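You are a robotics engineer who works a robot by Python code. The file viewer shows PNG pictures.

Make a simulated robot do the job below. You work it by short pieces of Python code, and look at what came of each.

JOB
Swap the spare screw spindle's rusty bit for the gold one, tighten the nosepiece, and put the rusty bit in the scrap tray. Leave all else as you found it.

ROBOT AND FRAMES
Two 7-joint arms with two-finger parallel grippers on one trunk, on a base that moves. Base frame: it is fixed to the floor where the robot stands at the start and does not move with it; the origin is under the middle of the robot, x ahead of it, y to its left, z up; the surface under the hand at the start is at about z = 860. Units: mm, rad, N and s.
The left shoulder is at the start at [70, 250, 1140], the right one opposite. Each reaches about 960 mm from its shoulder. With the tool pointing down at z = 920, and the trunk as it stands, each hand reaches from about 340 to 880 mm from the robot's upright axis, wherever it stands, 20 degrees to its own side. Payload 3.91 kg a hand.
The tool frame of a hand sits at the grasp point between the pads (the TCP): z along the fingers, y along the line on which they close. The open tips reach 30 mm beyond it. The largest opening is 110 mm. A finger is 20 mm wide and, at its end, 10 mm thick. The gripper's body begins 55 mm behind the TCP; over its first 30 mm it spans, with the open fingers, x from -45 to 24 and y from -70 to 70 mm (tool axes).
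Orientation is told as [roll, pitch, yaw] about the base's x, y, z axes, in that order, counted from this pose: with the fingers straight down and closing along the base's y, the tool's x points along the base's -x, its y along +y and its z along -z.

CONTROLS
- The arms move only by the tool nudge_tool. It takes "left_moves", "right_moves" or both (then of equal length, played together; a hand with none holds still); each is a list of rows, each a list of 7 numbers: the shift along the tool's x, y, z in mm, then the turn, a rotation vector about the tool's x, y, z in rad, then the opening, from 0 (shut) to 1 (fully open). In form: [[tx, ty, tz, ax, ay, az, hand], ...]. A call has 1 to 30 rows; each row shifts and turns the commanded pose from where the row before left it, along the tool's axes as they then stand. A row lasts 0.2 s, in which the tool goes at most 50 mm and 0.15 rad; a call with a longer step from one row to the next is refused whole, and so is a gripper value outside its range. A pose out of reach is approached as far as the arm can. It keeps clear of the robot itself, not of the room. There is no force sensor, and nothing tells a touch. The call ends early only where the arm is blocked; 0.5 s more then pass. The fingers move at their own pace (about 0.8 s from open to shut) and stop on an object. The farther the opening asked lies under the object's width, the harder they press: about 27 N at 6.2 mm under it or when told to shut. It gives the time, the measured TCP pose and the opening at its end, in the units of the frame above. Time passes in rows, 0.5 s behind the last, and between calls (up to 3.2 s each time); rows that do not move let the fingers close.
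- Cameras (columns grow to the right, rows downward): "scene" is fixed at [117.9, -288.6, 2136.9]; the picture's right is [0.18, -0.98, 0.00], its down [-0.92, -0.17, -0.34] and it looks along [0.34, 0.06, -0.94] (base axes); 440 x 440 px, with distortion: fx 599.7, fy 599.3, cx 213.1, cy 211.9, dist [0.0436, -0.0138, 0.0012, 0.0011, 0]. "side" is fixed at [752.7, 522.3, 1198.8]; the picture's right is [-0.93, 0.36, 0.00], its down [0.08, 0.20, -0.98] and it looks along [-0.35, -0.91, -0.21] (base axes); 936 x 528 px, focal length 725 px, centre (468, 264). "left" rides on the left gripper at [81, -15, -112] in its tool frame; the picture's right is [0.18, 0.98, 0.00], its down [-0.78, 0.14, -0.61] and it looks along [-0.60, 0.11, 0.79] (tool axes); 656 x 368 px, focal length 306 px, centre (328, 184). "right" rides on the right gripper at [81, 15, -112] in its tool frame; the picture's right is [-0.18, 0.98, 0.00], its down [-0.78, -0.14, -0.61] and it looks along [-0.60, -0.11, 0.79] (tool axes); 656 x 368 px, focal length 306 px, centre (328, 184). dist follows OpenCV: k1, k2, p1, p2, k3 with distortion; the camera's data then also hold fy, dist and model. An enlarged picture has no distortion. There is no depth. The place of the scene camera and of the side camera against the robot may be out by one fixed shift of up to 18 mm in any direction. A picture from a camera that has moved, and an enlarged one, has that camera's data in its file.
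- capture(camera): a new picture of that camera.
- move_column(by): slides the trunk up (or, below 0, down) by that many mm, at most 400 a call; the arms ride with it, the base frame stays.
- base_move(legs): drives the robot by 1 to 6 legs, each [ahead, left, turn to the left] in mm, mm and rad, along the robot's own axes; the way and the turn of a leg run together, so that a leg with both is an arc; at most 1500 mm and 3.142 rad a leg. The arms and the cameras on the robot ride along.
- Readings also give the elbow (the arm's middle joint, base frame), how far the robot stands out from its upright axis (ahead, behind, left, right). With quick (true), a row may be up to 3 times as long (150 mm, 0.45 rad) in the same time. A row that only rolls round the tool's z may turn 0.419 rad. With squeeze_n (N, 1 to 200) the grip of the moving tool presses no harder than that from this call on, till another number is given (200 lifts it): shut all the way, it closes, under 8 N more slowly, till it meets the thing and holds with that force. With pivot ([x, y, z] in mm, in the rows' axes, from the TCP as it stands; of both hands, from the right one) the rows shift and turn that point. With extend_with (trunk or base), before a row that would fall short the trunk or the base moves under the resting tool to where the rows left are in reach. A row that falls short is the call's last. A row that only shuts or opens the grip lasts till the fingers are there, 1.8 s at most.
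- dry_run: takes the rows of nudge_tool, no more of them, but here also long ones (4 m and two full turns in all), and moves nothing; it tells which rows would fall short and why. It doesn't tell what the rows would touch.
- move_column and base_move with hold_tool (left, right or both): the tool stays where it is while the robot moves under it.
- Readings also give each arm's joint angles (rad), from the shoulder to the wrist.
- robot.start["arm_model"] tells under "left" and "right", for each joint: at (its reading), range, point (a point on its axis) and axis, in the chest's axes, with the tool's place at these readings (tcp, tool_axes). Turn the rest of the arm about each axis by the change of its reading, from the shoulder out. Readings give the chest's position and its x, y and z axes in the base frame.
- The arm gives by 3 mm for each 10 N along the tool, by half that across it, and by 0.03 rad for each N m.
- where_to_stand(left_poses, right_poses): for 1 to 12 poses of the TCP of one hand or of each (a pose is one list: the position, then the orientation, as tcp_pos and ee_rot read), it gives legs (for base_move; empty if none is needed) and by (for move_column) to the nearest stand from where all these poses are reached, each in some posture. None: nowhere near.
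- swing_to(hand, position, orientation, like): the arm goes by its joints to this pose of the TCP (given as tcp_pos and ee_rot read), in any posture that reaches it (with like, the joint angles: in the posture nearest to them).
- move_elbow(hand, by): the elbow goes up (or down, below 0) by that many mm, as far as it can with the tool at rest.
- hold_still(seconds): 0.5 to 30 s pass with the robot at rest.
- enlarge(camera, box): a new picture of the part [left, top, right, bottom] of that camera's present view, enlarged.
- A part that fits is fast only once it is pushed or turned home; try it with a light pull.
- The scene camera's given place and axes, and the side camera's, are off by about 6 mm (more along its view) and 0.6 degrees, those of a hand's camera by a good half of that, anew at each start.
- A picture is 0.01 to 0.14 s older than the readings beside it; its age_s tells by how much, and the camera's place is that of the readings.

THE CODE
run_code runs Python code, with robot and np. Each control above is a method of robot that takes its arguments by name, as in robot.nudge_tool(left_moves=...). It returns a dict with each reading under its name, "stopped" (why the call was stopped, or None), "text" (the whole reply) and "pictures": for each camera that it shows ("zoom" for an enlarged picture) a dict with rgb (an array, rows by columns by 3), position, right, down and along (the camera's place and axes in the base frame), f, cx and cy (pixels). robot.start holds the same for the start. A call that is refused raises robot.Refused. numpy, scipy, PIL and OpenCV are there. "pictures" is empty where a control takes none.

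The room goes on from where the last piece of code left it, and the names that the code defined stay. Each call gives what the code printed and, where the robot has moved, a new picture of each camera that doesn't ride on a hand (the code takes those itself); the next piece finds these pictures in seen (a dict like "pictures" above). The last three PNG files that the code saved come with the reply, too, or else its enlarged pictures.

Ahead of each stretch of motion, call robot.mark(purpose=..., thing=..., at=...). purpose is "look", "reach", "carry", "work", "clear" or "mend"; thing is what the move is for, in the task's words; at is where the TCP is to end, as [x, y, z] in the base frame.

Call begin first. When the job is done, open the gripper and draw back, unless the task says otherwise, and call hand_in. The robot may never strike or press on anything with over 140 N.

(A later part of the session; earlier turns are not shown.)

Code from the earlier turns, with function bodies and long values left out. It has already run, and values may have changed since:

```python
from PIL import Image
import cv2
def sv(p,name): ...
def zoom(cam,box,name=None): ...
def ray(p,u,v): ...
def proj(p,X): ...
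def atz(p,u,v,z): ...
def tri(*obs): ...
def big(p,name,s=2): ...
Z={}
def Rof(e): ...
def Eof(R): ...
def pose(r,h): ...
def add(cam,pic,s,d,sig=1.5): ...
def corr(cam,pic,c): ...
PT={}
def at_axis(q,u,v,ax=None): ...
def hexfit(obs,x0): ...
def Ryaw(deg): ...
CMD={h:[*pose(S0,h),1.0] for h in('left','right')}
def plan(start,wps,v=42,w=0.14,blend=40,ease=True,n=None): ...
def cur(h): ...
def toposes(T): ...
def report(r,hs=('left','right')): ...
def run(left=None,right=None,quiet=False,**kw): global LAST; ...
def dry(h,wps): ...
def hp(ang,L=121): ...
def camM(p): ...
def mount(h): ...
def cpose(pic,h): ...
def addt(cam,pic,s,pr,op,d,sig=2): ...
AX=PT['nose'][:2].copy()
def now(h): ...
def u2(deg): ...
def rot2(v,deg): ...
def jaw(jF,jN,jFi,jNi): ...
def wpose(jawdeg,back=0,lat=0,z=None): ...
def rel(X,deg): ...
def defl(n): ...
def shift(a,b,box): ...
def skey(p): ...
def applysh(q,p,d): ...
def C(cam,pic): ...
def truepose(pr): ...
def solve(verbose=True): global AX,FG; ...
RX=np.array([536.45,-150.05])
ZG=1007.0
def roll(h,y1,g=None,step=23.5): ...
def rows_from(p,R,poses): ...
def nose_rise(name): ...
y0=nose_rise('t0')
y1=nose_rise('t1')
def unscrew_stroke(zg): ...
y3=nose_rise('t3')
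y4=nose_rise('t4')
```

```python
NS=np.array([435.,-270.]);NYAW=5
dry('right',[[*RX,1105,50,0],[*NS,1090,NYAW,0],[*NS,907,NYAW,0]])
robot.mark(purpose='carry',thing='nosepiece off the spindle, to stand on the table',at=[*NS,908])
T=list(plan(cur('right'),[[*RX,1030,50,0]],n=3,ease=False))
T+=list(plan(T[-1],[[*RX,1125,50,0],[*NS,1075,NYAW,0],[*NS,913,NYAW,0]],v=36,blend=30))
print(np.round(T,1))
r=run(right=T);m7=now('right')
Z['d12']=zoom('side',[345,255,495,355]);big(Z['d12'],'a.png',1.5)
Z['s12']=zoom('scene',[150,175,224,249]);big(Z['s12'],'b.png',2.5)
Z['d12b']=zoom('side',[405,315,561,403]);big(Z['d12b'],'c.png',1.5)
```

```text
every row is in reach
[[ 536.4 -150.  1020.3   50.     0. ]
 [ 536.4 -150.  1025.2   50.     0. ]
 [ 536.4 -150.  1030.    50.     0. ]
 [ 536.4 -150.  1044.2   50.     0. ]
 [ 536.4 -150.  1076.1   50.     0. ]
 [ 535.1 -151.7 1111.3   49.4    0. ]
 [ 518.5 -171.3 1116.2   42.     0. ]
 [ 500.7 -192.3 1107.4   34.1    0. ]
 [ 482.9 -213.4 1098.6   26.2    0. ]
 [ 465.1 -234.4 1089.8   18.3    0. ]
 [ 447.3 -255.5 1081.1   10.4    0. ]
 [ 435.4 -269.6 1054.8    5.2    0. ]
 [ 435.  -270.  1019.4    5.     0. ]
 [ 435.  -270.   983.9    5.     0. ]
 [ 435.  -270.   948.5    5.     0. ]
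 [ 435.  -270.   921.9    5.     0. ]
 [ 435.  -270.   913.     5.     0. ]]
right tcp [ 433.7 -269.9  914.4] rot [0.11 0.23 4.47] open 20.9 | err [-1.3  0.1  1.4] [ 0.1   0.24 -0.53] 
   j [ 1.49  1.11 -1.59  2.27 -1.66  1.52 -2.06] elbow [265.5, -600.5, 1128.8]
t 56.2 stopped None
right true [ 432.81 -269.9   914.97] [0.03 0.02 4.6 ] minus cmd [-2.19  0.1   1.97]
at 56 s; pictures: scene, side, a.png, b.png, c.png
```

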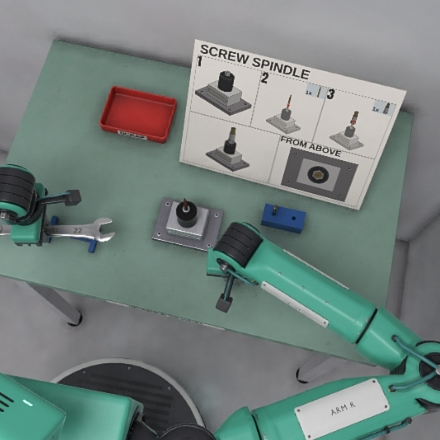

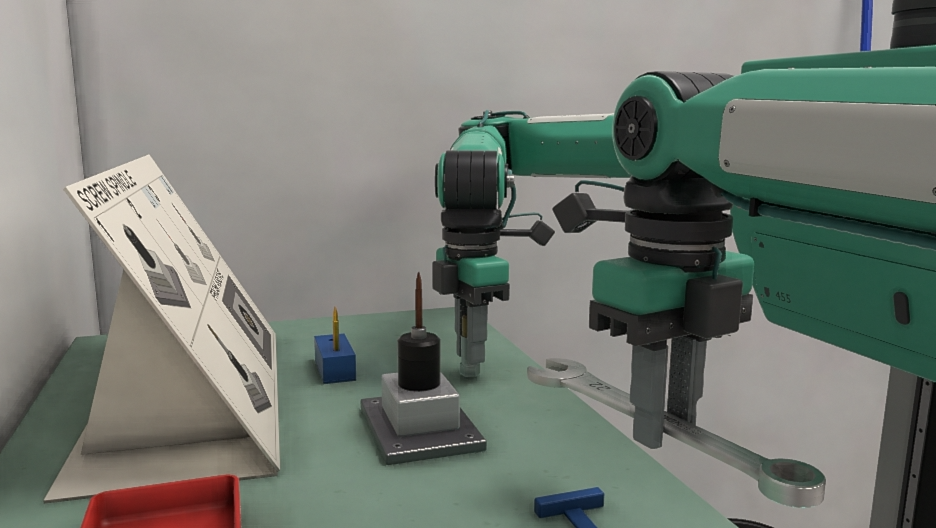

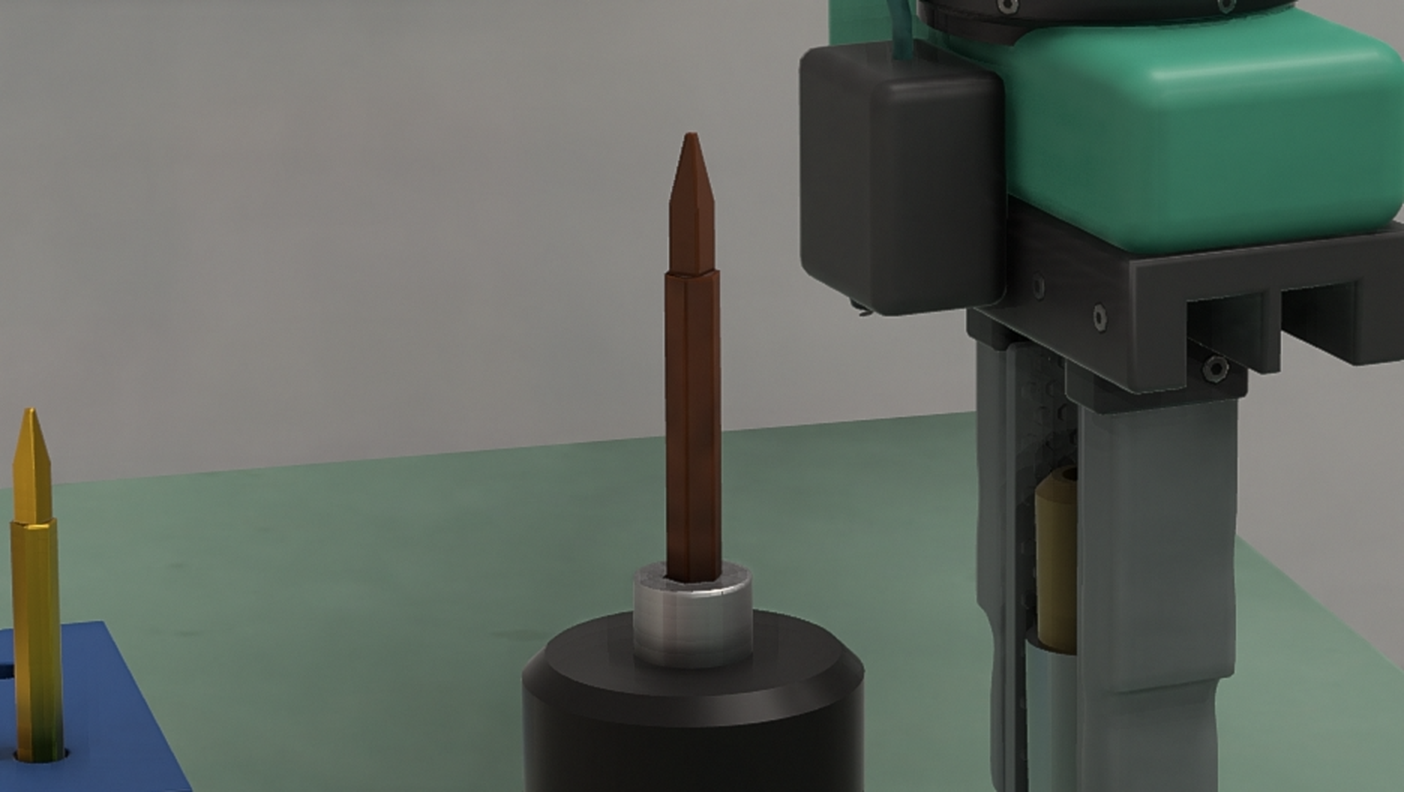

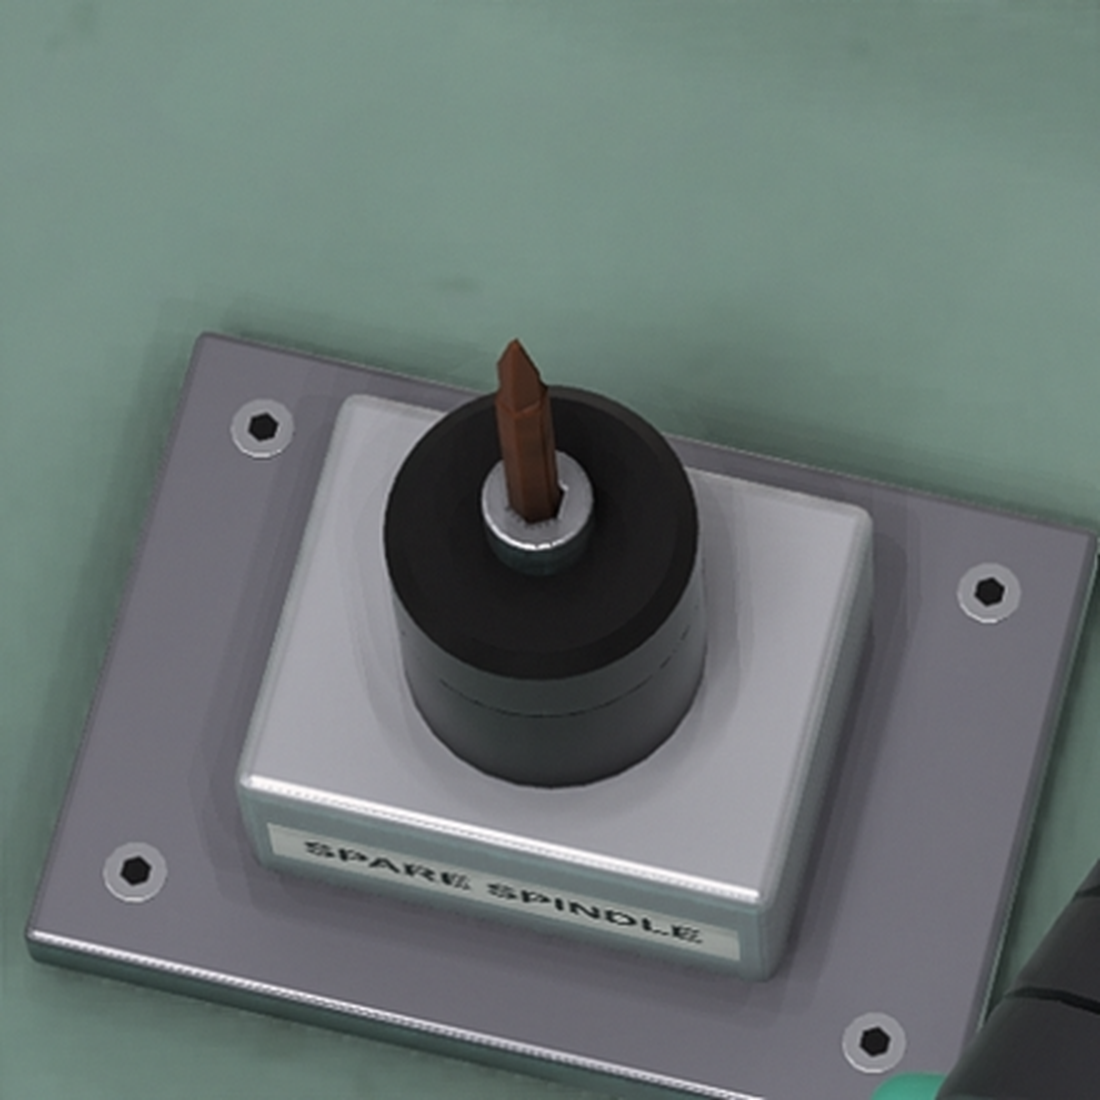

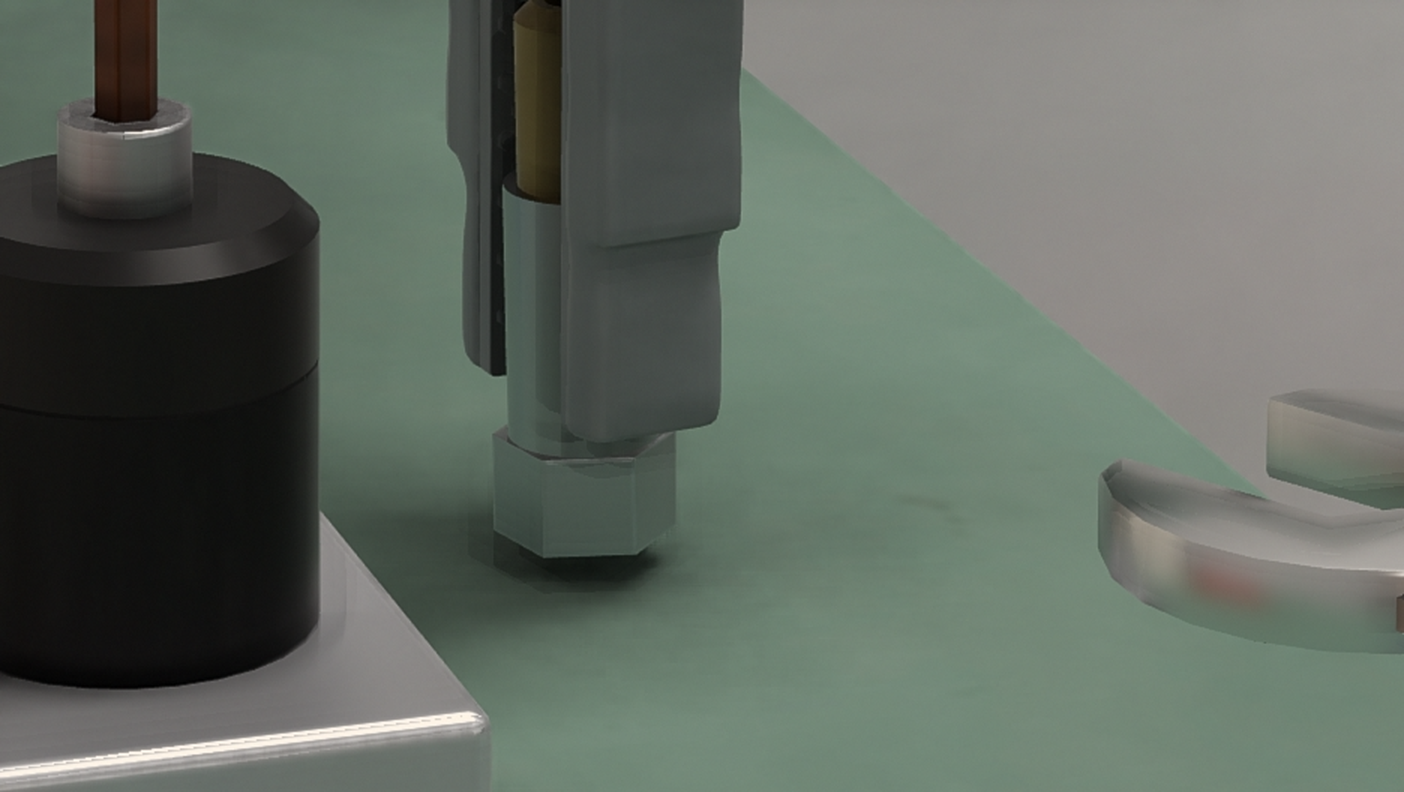

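```python
Z['d13']=zoom('side',[395,268,442,342]);Z['d14']=zoom('side',[312,303,359,357])
def crop(p,box,s): 
    return np.array(Image.fromarray(p['rgb']).crop(box).resize((int((box[2]-box[0])*s),int((box[3]-box[1])*s)),Image.BICUBIC))
def gam(a,g=0.7): return (255*(a/255.)**g).astype(np.uint8)
for k in('d13','d14'): print(Z[k]['f'],Z[k]['cx'],Z[k]['cy'])
Image.fromarray(gam(np.hstack([crop(Z['d13'],(408,0,528,528),2.5),crop(Z['d14'],(408,0,528,528),2.5)]))).save('a.png')
Z['s13']=zoom('scene',[172,190,202,220]);Z['s14']=zoom('scene',[260,196,290,226])
Image.fromarray(gam(np.hstack([crop(Z['s13'],(110,80,330,350),3),crop(Z['s14'],(110,80,330,350),3)]))).save('b.png')
for k in('s13','s14'): print(Z[k]['f'],Z[k]['cx'],Z[k]['cy'])
```

```text
5175.4 821.2 -28.5
7092.2 1763.6 -381.3
8789.6 602.7 320.6
8813.8 -689.1 233.2
at 56 s; pictures: a.png, b.png
```

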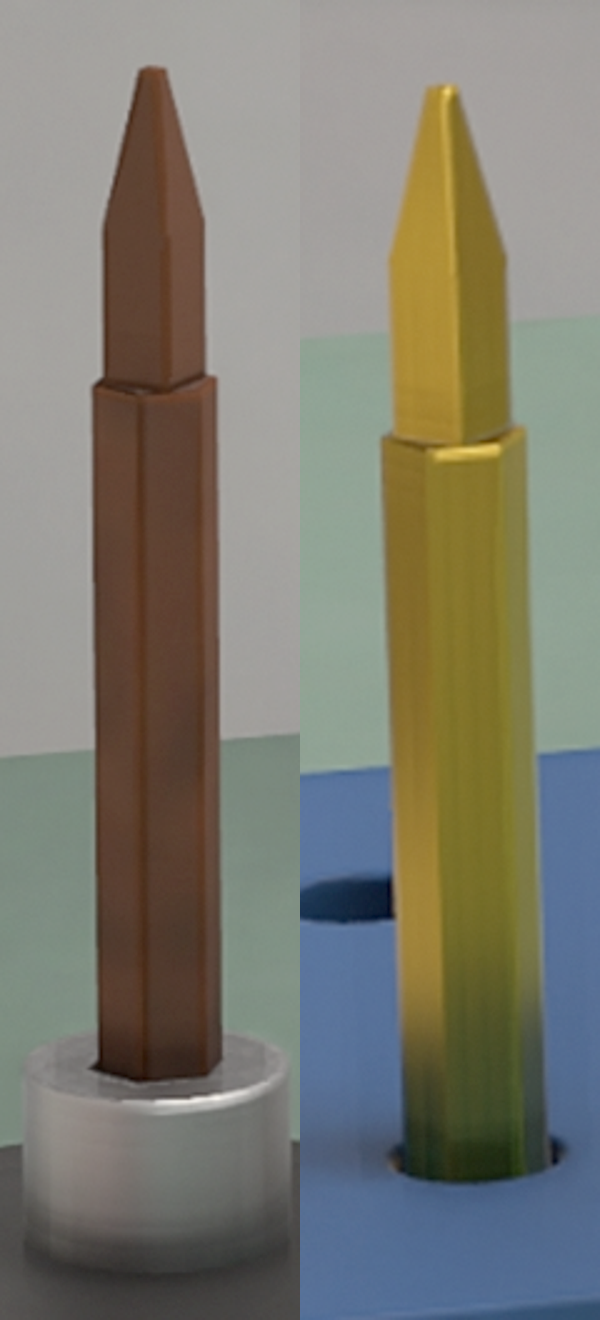

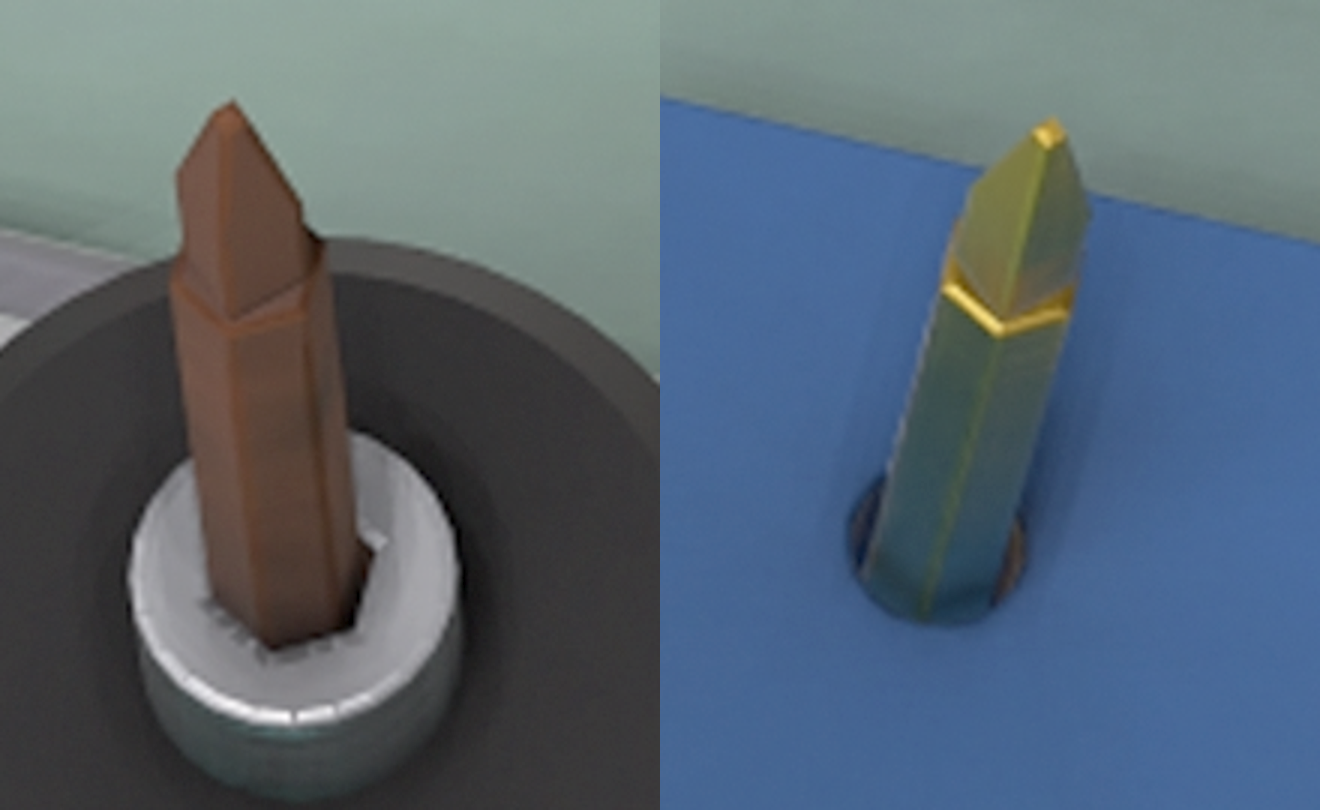

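```python
q=C('side',Z['d12'])
for n,(u,v) in dict(tip=(691,133),shank=(693,271),stubL=(634,577),stubR=(753,575),base=(694,650)).items(): print(n,*at_axis(q,u/1.5,v/1.5))
print(tri((q,691/1.5,133/1.5),(C('scene',Z['s12']),515/2.5,343/2.5)))
q=C('side',Z['d12b']);print('hex bottom',at_axis(q,493/1.5,527/1.5,np.array([433.5,-270])),at_axis(q,676/1.5,522/1.5,np.array([433.5,-270])))
T=[[*NS,909.5,NYAW,0],[*NS,906.5,NYAW,0],[*NS,906.5,NYAW,0],[*NS,906.5,NYAW,.36]]
r=run(right=T);m8=now('right')
Z['d15']=zoom('side',[405,315,561,403]);big(Z['d15'],'a.png',1.5)
Z['r15']=zoom('right',[230,70,430,220]);big(Z['r15'],'b.png',1.5)
```

```text
tip [ 537.1  -150.47 1027.95] -0.21933062328608643
shank [ 536.99 -150.43 1010.03] -0.33657899621695586
stubL [ 544.49 -152.71  969.78] 7.501412313833519
stubR [ 529.98 -148.14  969.83] -7.709943881135374
base [ 537.23 -150.51  959.87] -0.08902687619644356
(array([ 537.17, -150.14, 1028.01]), [0.039942353243371274, 0.03994235324325071])
hex bottom (array([ 445.35, -274.52,  864.8 ]), np.float64(12.685433064394074)) (array([ 421.83, -265.15,  865.75]), np.float64(-12.64013068698025))
right tcp [ 432.4 -269.7  907.4] rot [0.23 0.29 4.47] open 39.5 | err [-2.6  0.3  0.9] [ 0.2   0.3  -0.53] 
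   j [ 1.47  1.11 -1.6   2.27 -1.68  1.51 -2.06] elbow [264.1, -600.2, 1124.6]
t 57.3 stopped None
right true [ 432.08 -270.93  908.21] [0.21 0.16 4.55] minus cmd [-2.92 -0.93  1.71]
at 57 s; pictures: scene, side, a.png, b.png
```

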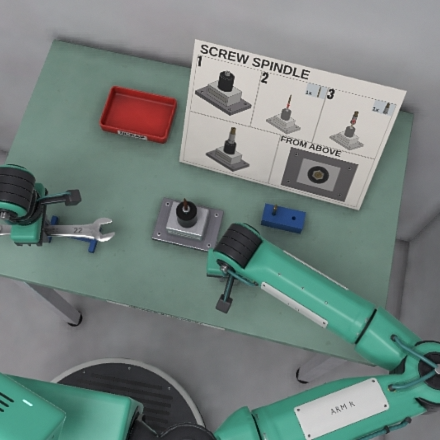

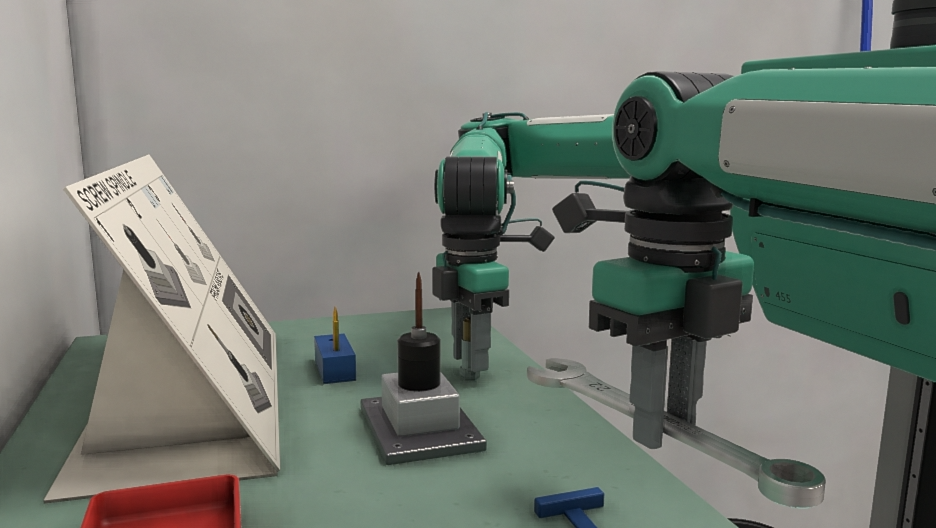

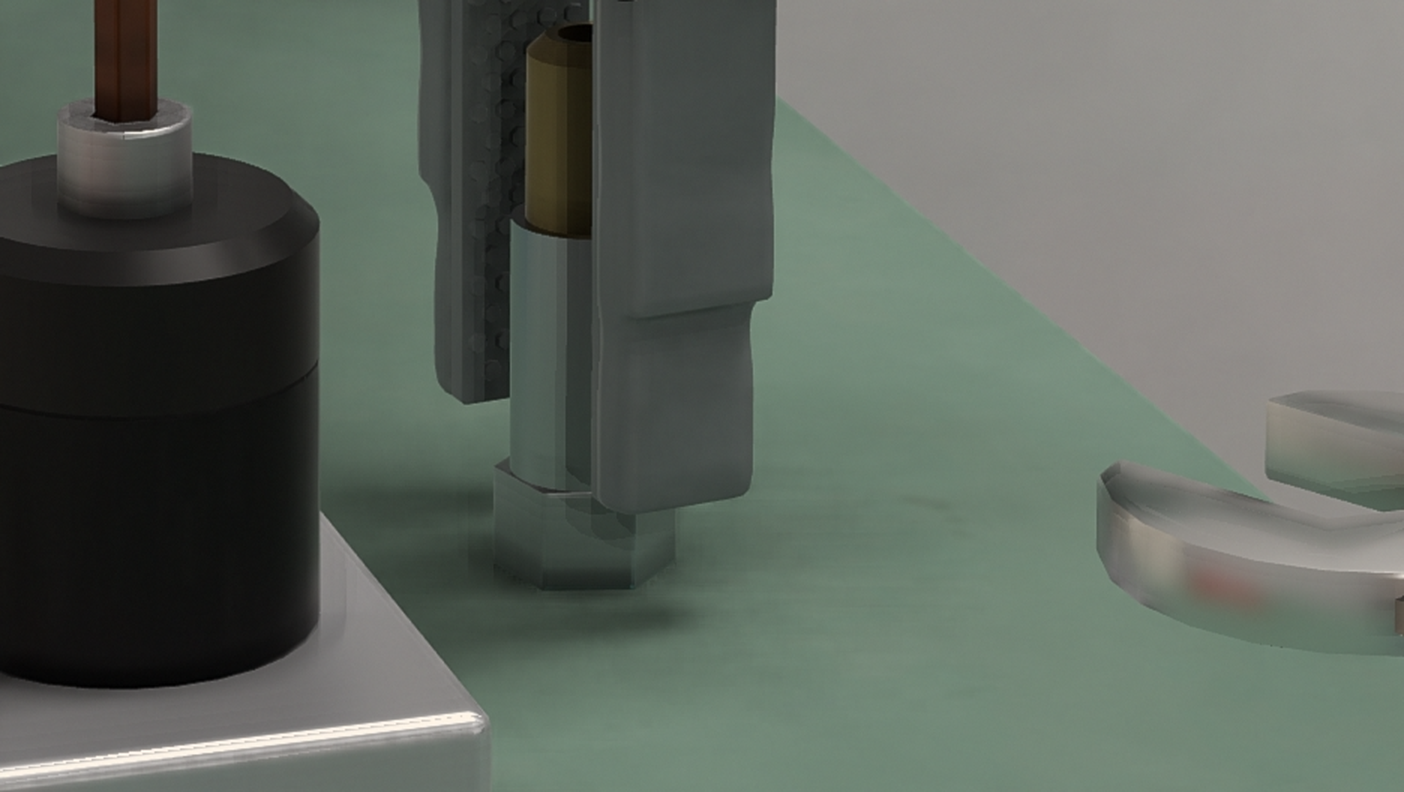

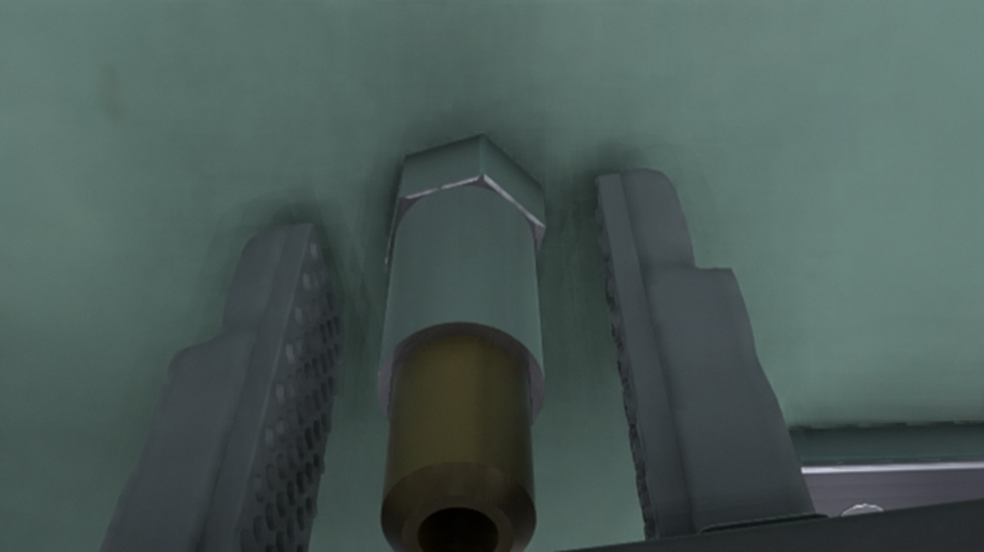

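```python
BY=-3.0
robot.mark(purpose='reach',thing='rusty bit',at=[*AX,1015])
T=list(plan(cur('right'),[[*NS,1000,NYAW,.36],[*RX,1105,BY,.25],[*RX,1014,BY,.22]],v=40,blend=45))
print(np.round(T,1))
r=run(right=T);m9=now('right')
Z['d16']=zoom('side',[345,255,495,355]);big(Z['d16'],'a.png',1.5)
Z['r16']=zoom('right',[230,70,430,220]);big(Z['r16'],'b.png',2)
Z['s16']=zoom('scene',[205,225,279,299]);big(Z['s16'],'c.png',2)
Z['d16n']=zoom('side',[400,300,556,388])
```

```text
[[ 435.  -270.   921.     5.     0.4]
 [ 435.  -270.   953.7    5.     0.4]
 [ 439.2 -265.   989.1    4.7    0.4]
 [ 453.1 -248.6 1017.9    3.6    0.3]
 [ 472.3 -225.9 1038.6    2.1    0.3]
 [ 491.8 -202.9 1058.8    0.5    0.3]
 [ 511.3 -179.8 1078.9   -1.     0.3]
 [ 532.4 -154.9 1085.2   -2.7    0.2]
 [ 536.4 -150.  1050.3   -3.     0.2]
 [ 536.4 -150.  1023.1   -3.     0.2]
 [ 536.4 -150.  1014.    -3.     0.2]]
right tcp [ 537.1 -148.2 1016.9] rot [-0.06 -0.17 -3.55] open 24.8 | err [0.65 1.85 2.9 ] [-0.07 -0.17 -0.55] 
   j [ 1.66  0.69 -1.51  1.91 -1.47  1.66 -1.85] elbow [387.9, -487.9, 1172.3]
t 60.1 stopped None
right true [ 536.64 -149.19 1017.37] [-0.16 -0.16 -3.46] minus cmd [0.19 0.86 3.37]
at 60 s; pictures: scene, side, a.png, b.png, c.png
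```

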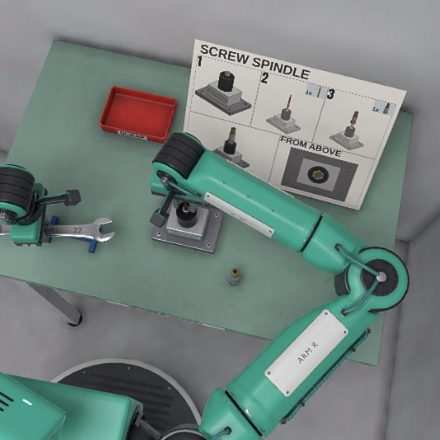

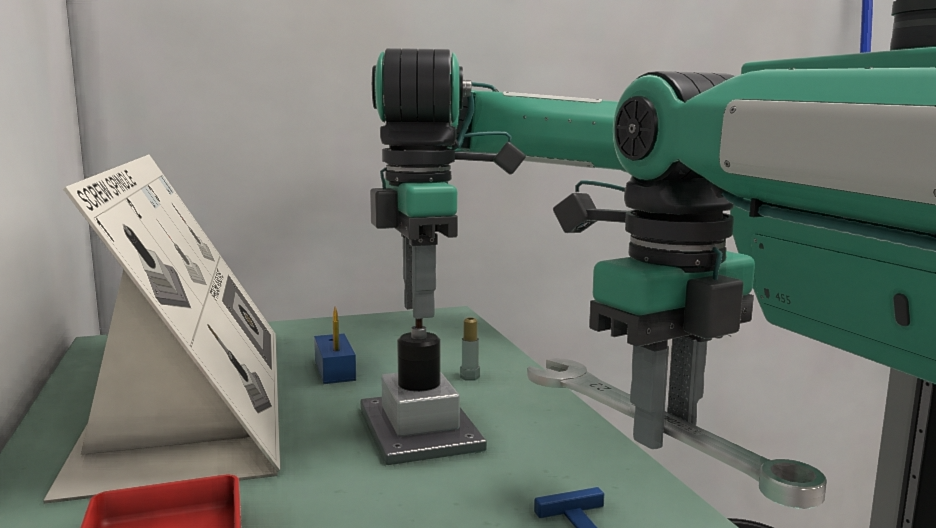

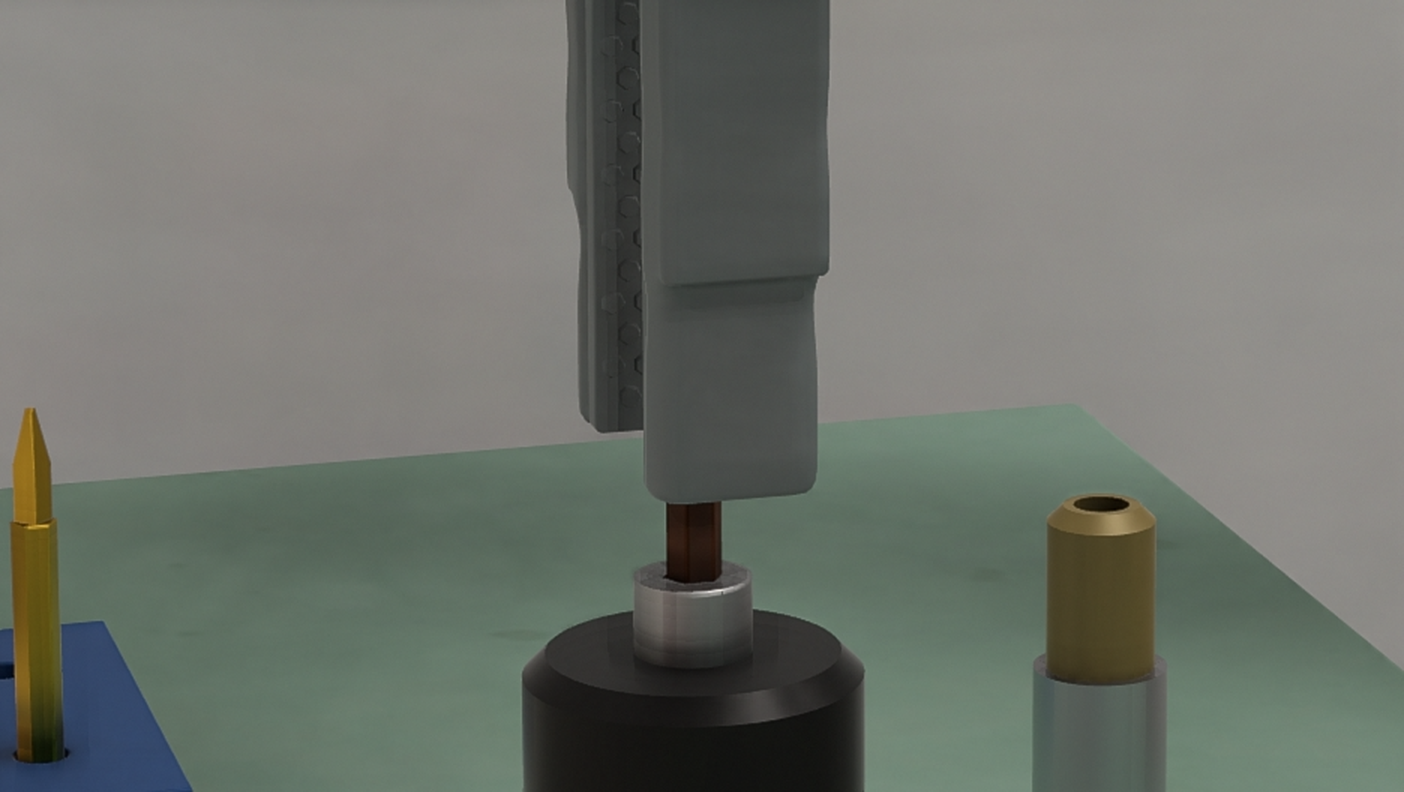

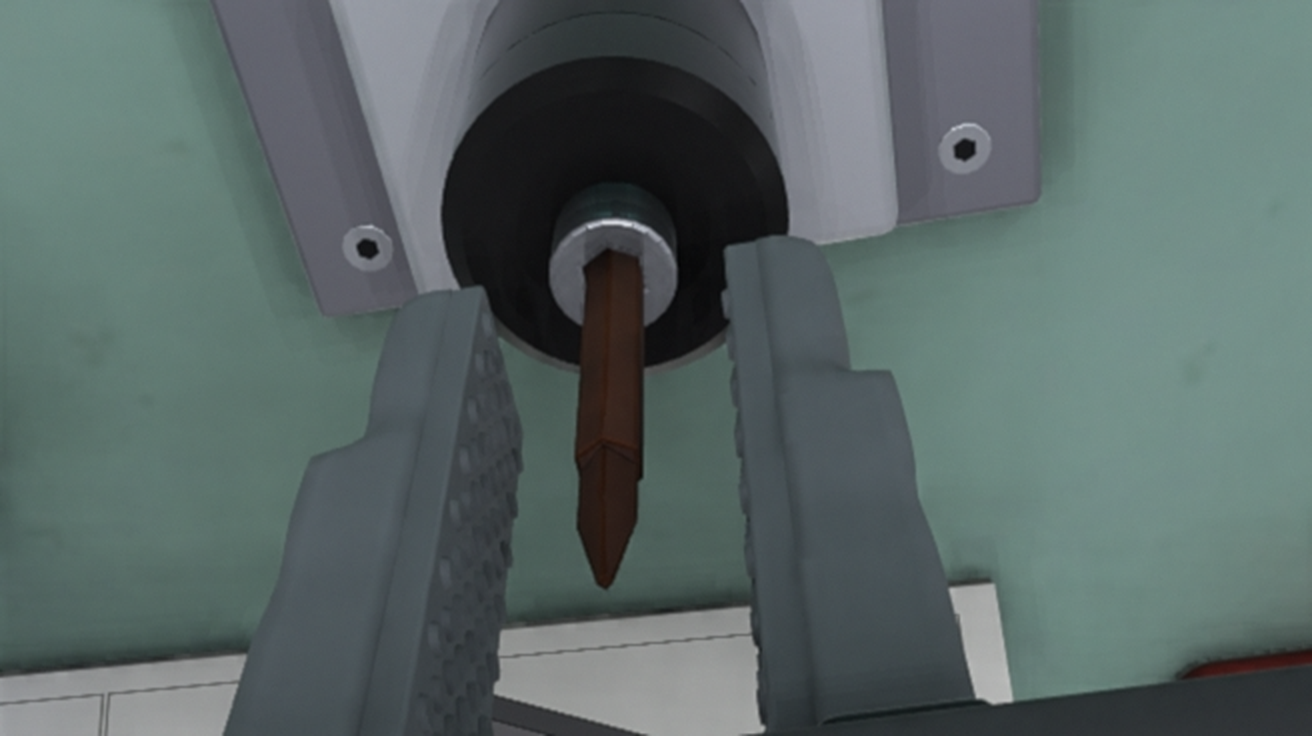

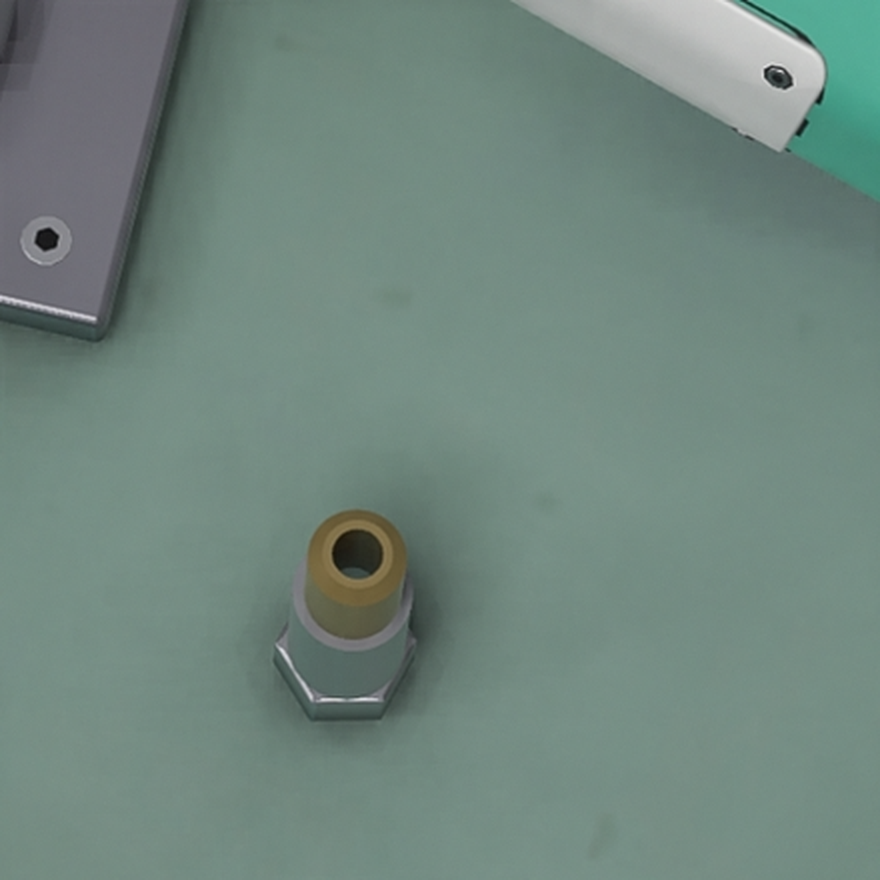

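```python
add('right',Z['r16'],2,dict(FL=(965,149),FR=(368,248),rtip=(605,584),stub=(613.5,275)),1.5)
add('side',Z['d12'],1.5,dict(rtip=(691,134),stub=(693.5,576.5)),1.5)
add('scene',Z['s12'],2.5,dict(rtip=(515,344),stub=(538,499)),2)
addt('right',Z['r16'],2,m9,24.4,{(1,-1):(483,286),(-1,-1):(523,437),(1,1):(724,248)},3)
addt('side',Z['d16'],1.5,m9,24.4,{(-1,-1):(598,433)},3)
add('side',Z['d16'],1.5,dict(ns=(1102,504)),1.5);add('scene',Z['s16'],2,dict(ns=(357.5,554)),1.5)
solve(False)
for n in('rtip','stub','ns'): print(n,PT[n])
p,R=truepose(m9);print(p,np.degrees(Eof(R)),'tip in tool',R.T@(PT['rtip']-p),'stub in tool',R.T@(PT['stub']-p),'true-cmd',p-CMD['right'][0])
```

```text
shot [ 431.7 -416.3 1132.9] [-0.48 -0.47  0.05] [-0.06  0.04  0.06]
shot [ 431.8 -416.6 1132.8] [-0.31  0.12 -0.25] [ 0.  0. -0.]
shot [472.2 105.1 932.9] [-0.33  0.07  0.57] [-0.    0.01 -0.01]
shot [ 536.6 -149.2 1017.4] [ 0.41 -0.13 -0.62] [ 0.01 -0.06  0.01]
shot [ 536.9 -150.1 1075.5] [ 0.64  0.95 -0.04] [ 0.03  0.03 -0.02]
shot [ 576.    50.3 1126.7] [ 0.09 -0.54  0.4 ] [-0.05 -0.04  0.  ]
cost 15.097006959291484 299 FG [ 9.69  0.86 30.11] shift [ -0.17   4.46 -10.86]
scene [-5.25  1.89 16.89] [ 0.16 -0.05 -0.01]
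side [ 3.28 11.75  1.3 ] [ 0.18  0.26 -0.35]
left [-1.21  0.56 -2.42] [-0.16 -0.24  0.02]
right [ 2.17  0.71 -3.59] [-0.24  0.18 -0.16]
nose [ 537.24 -150.47 1036.34]
gtip [ 586.87 -331.75  949.91]
h1 [ 586.88 -331.76  893.63]
FL [576.47 -96.52 872.37]
res ('left', (-1, 1), array([-0.16, -0.59]))
rtip [ 537.12 -150.07 1028.08]
stub [ 537.11 -150.45  969.86]
ns [ 432.96 -270.61  935.94]
[ 537.04 -149.32 1016.74] [-0.15 -0.22 -3.44] tip in tool [ -0.16  -0.78 -11.34] stub in tool [ 0.04 -1.   46.89] true-cmd [0.59 0.73 2.74]
at 60 s; pictures: none, as the robot has not moved
```

```python
BX=RX+[0,-0.7]
r=run(right=[[*BX,1013,BY,.15],[*BX,1013,BY,0]]);m10=now('right')
Z['r17']=zoom('right',[230,70,430,220]);Z['d17']=zoom('side',[345,255,495,355])
robot.mark(purpose='work',thing='pull the rusty bit out',at=[*AX,1068])
r=run(right=[[*BX,z,BY,0] for z in(1016,1021,1028,1037,1048,1058,1064,1066)]);m11=now('right')
Z['d18']=zoom('side',[345,255,495,355]);big(Z['d18'],'a.png',1.5)
Z['r18']=zoom('right',[265,50,385,160]);big(Z['r18'],'b.png',2)
Z['s18']=zoom('scene',[150,175,224,249]);big(Z['s18'],'c.png',2.5)
```

```text
right tcp [ 536.5 -150.9 1016.2] rot [ 0.    0.06 -3.44] open 5.1 | err [ 0.05 -0.15  3.2 ] [ 0.    0.06 -0.44] 
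   j [ 1.66  0.69 -1.51  1.92 -1.47  1.66 -1.85] elbow [389.6, -487.8, 1170.8]
t 60.8 stopped None
right true [ 535.39 -149.72 1015.88] [-0.04 -0.12 -3.43] minus cmd [-1.06  1.03  2.88]
right tcp [ 536.7 -151.6 1070.9] rot [ 0.    0.17 -3.44] open 5.1 | err [ 0.25 -0.85  4.9 ] [ 0.01  0.17 -0.44] 
   j [ 1.75  0.68 -1.47  1.88 -1.37  1.73 -1.87] elbow [389.5, -487.3, 1200.9]
t 62.9 stopped None
right true [ 535.97 -150.98 1070.07] [ 0.03 -0.06 -3.45] minus cmd [-0.48 -0.23  4.07]
at 63 s; pictures: scene, side, a.png, b.png, c.png
```

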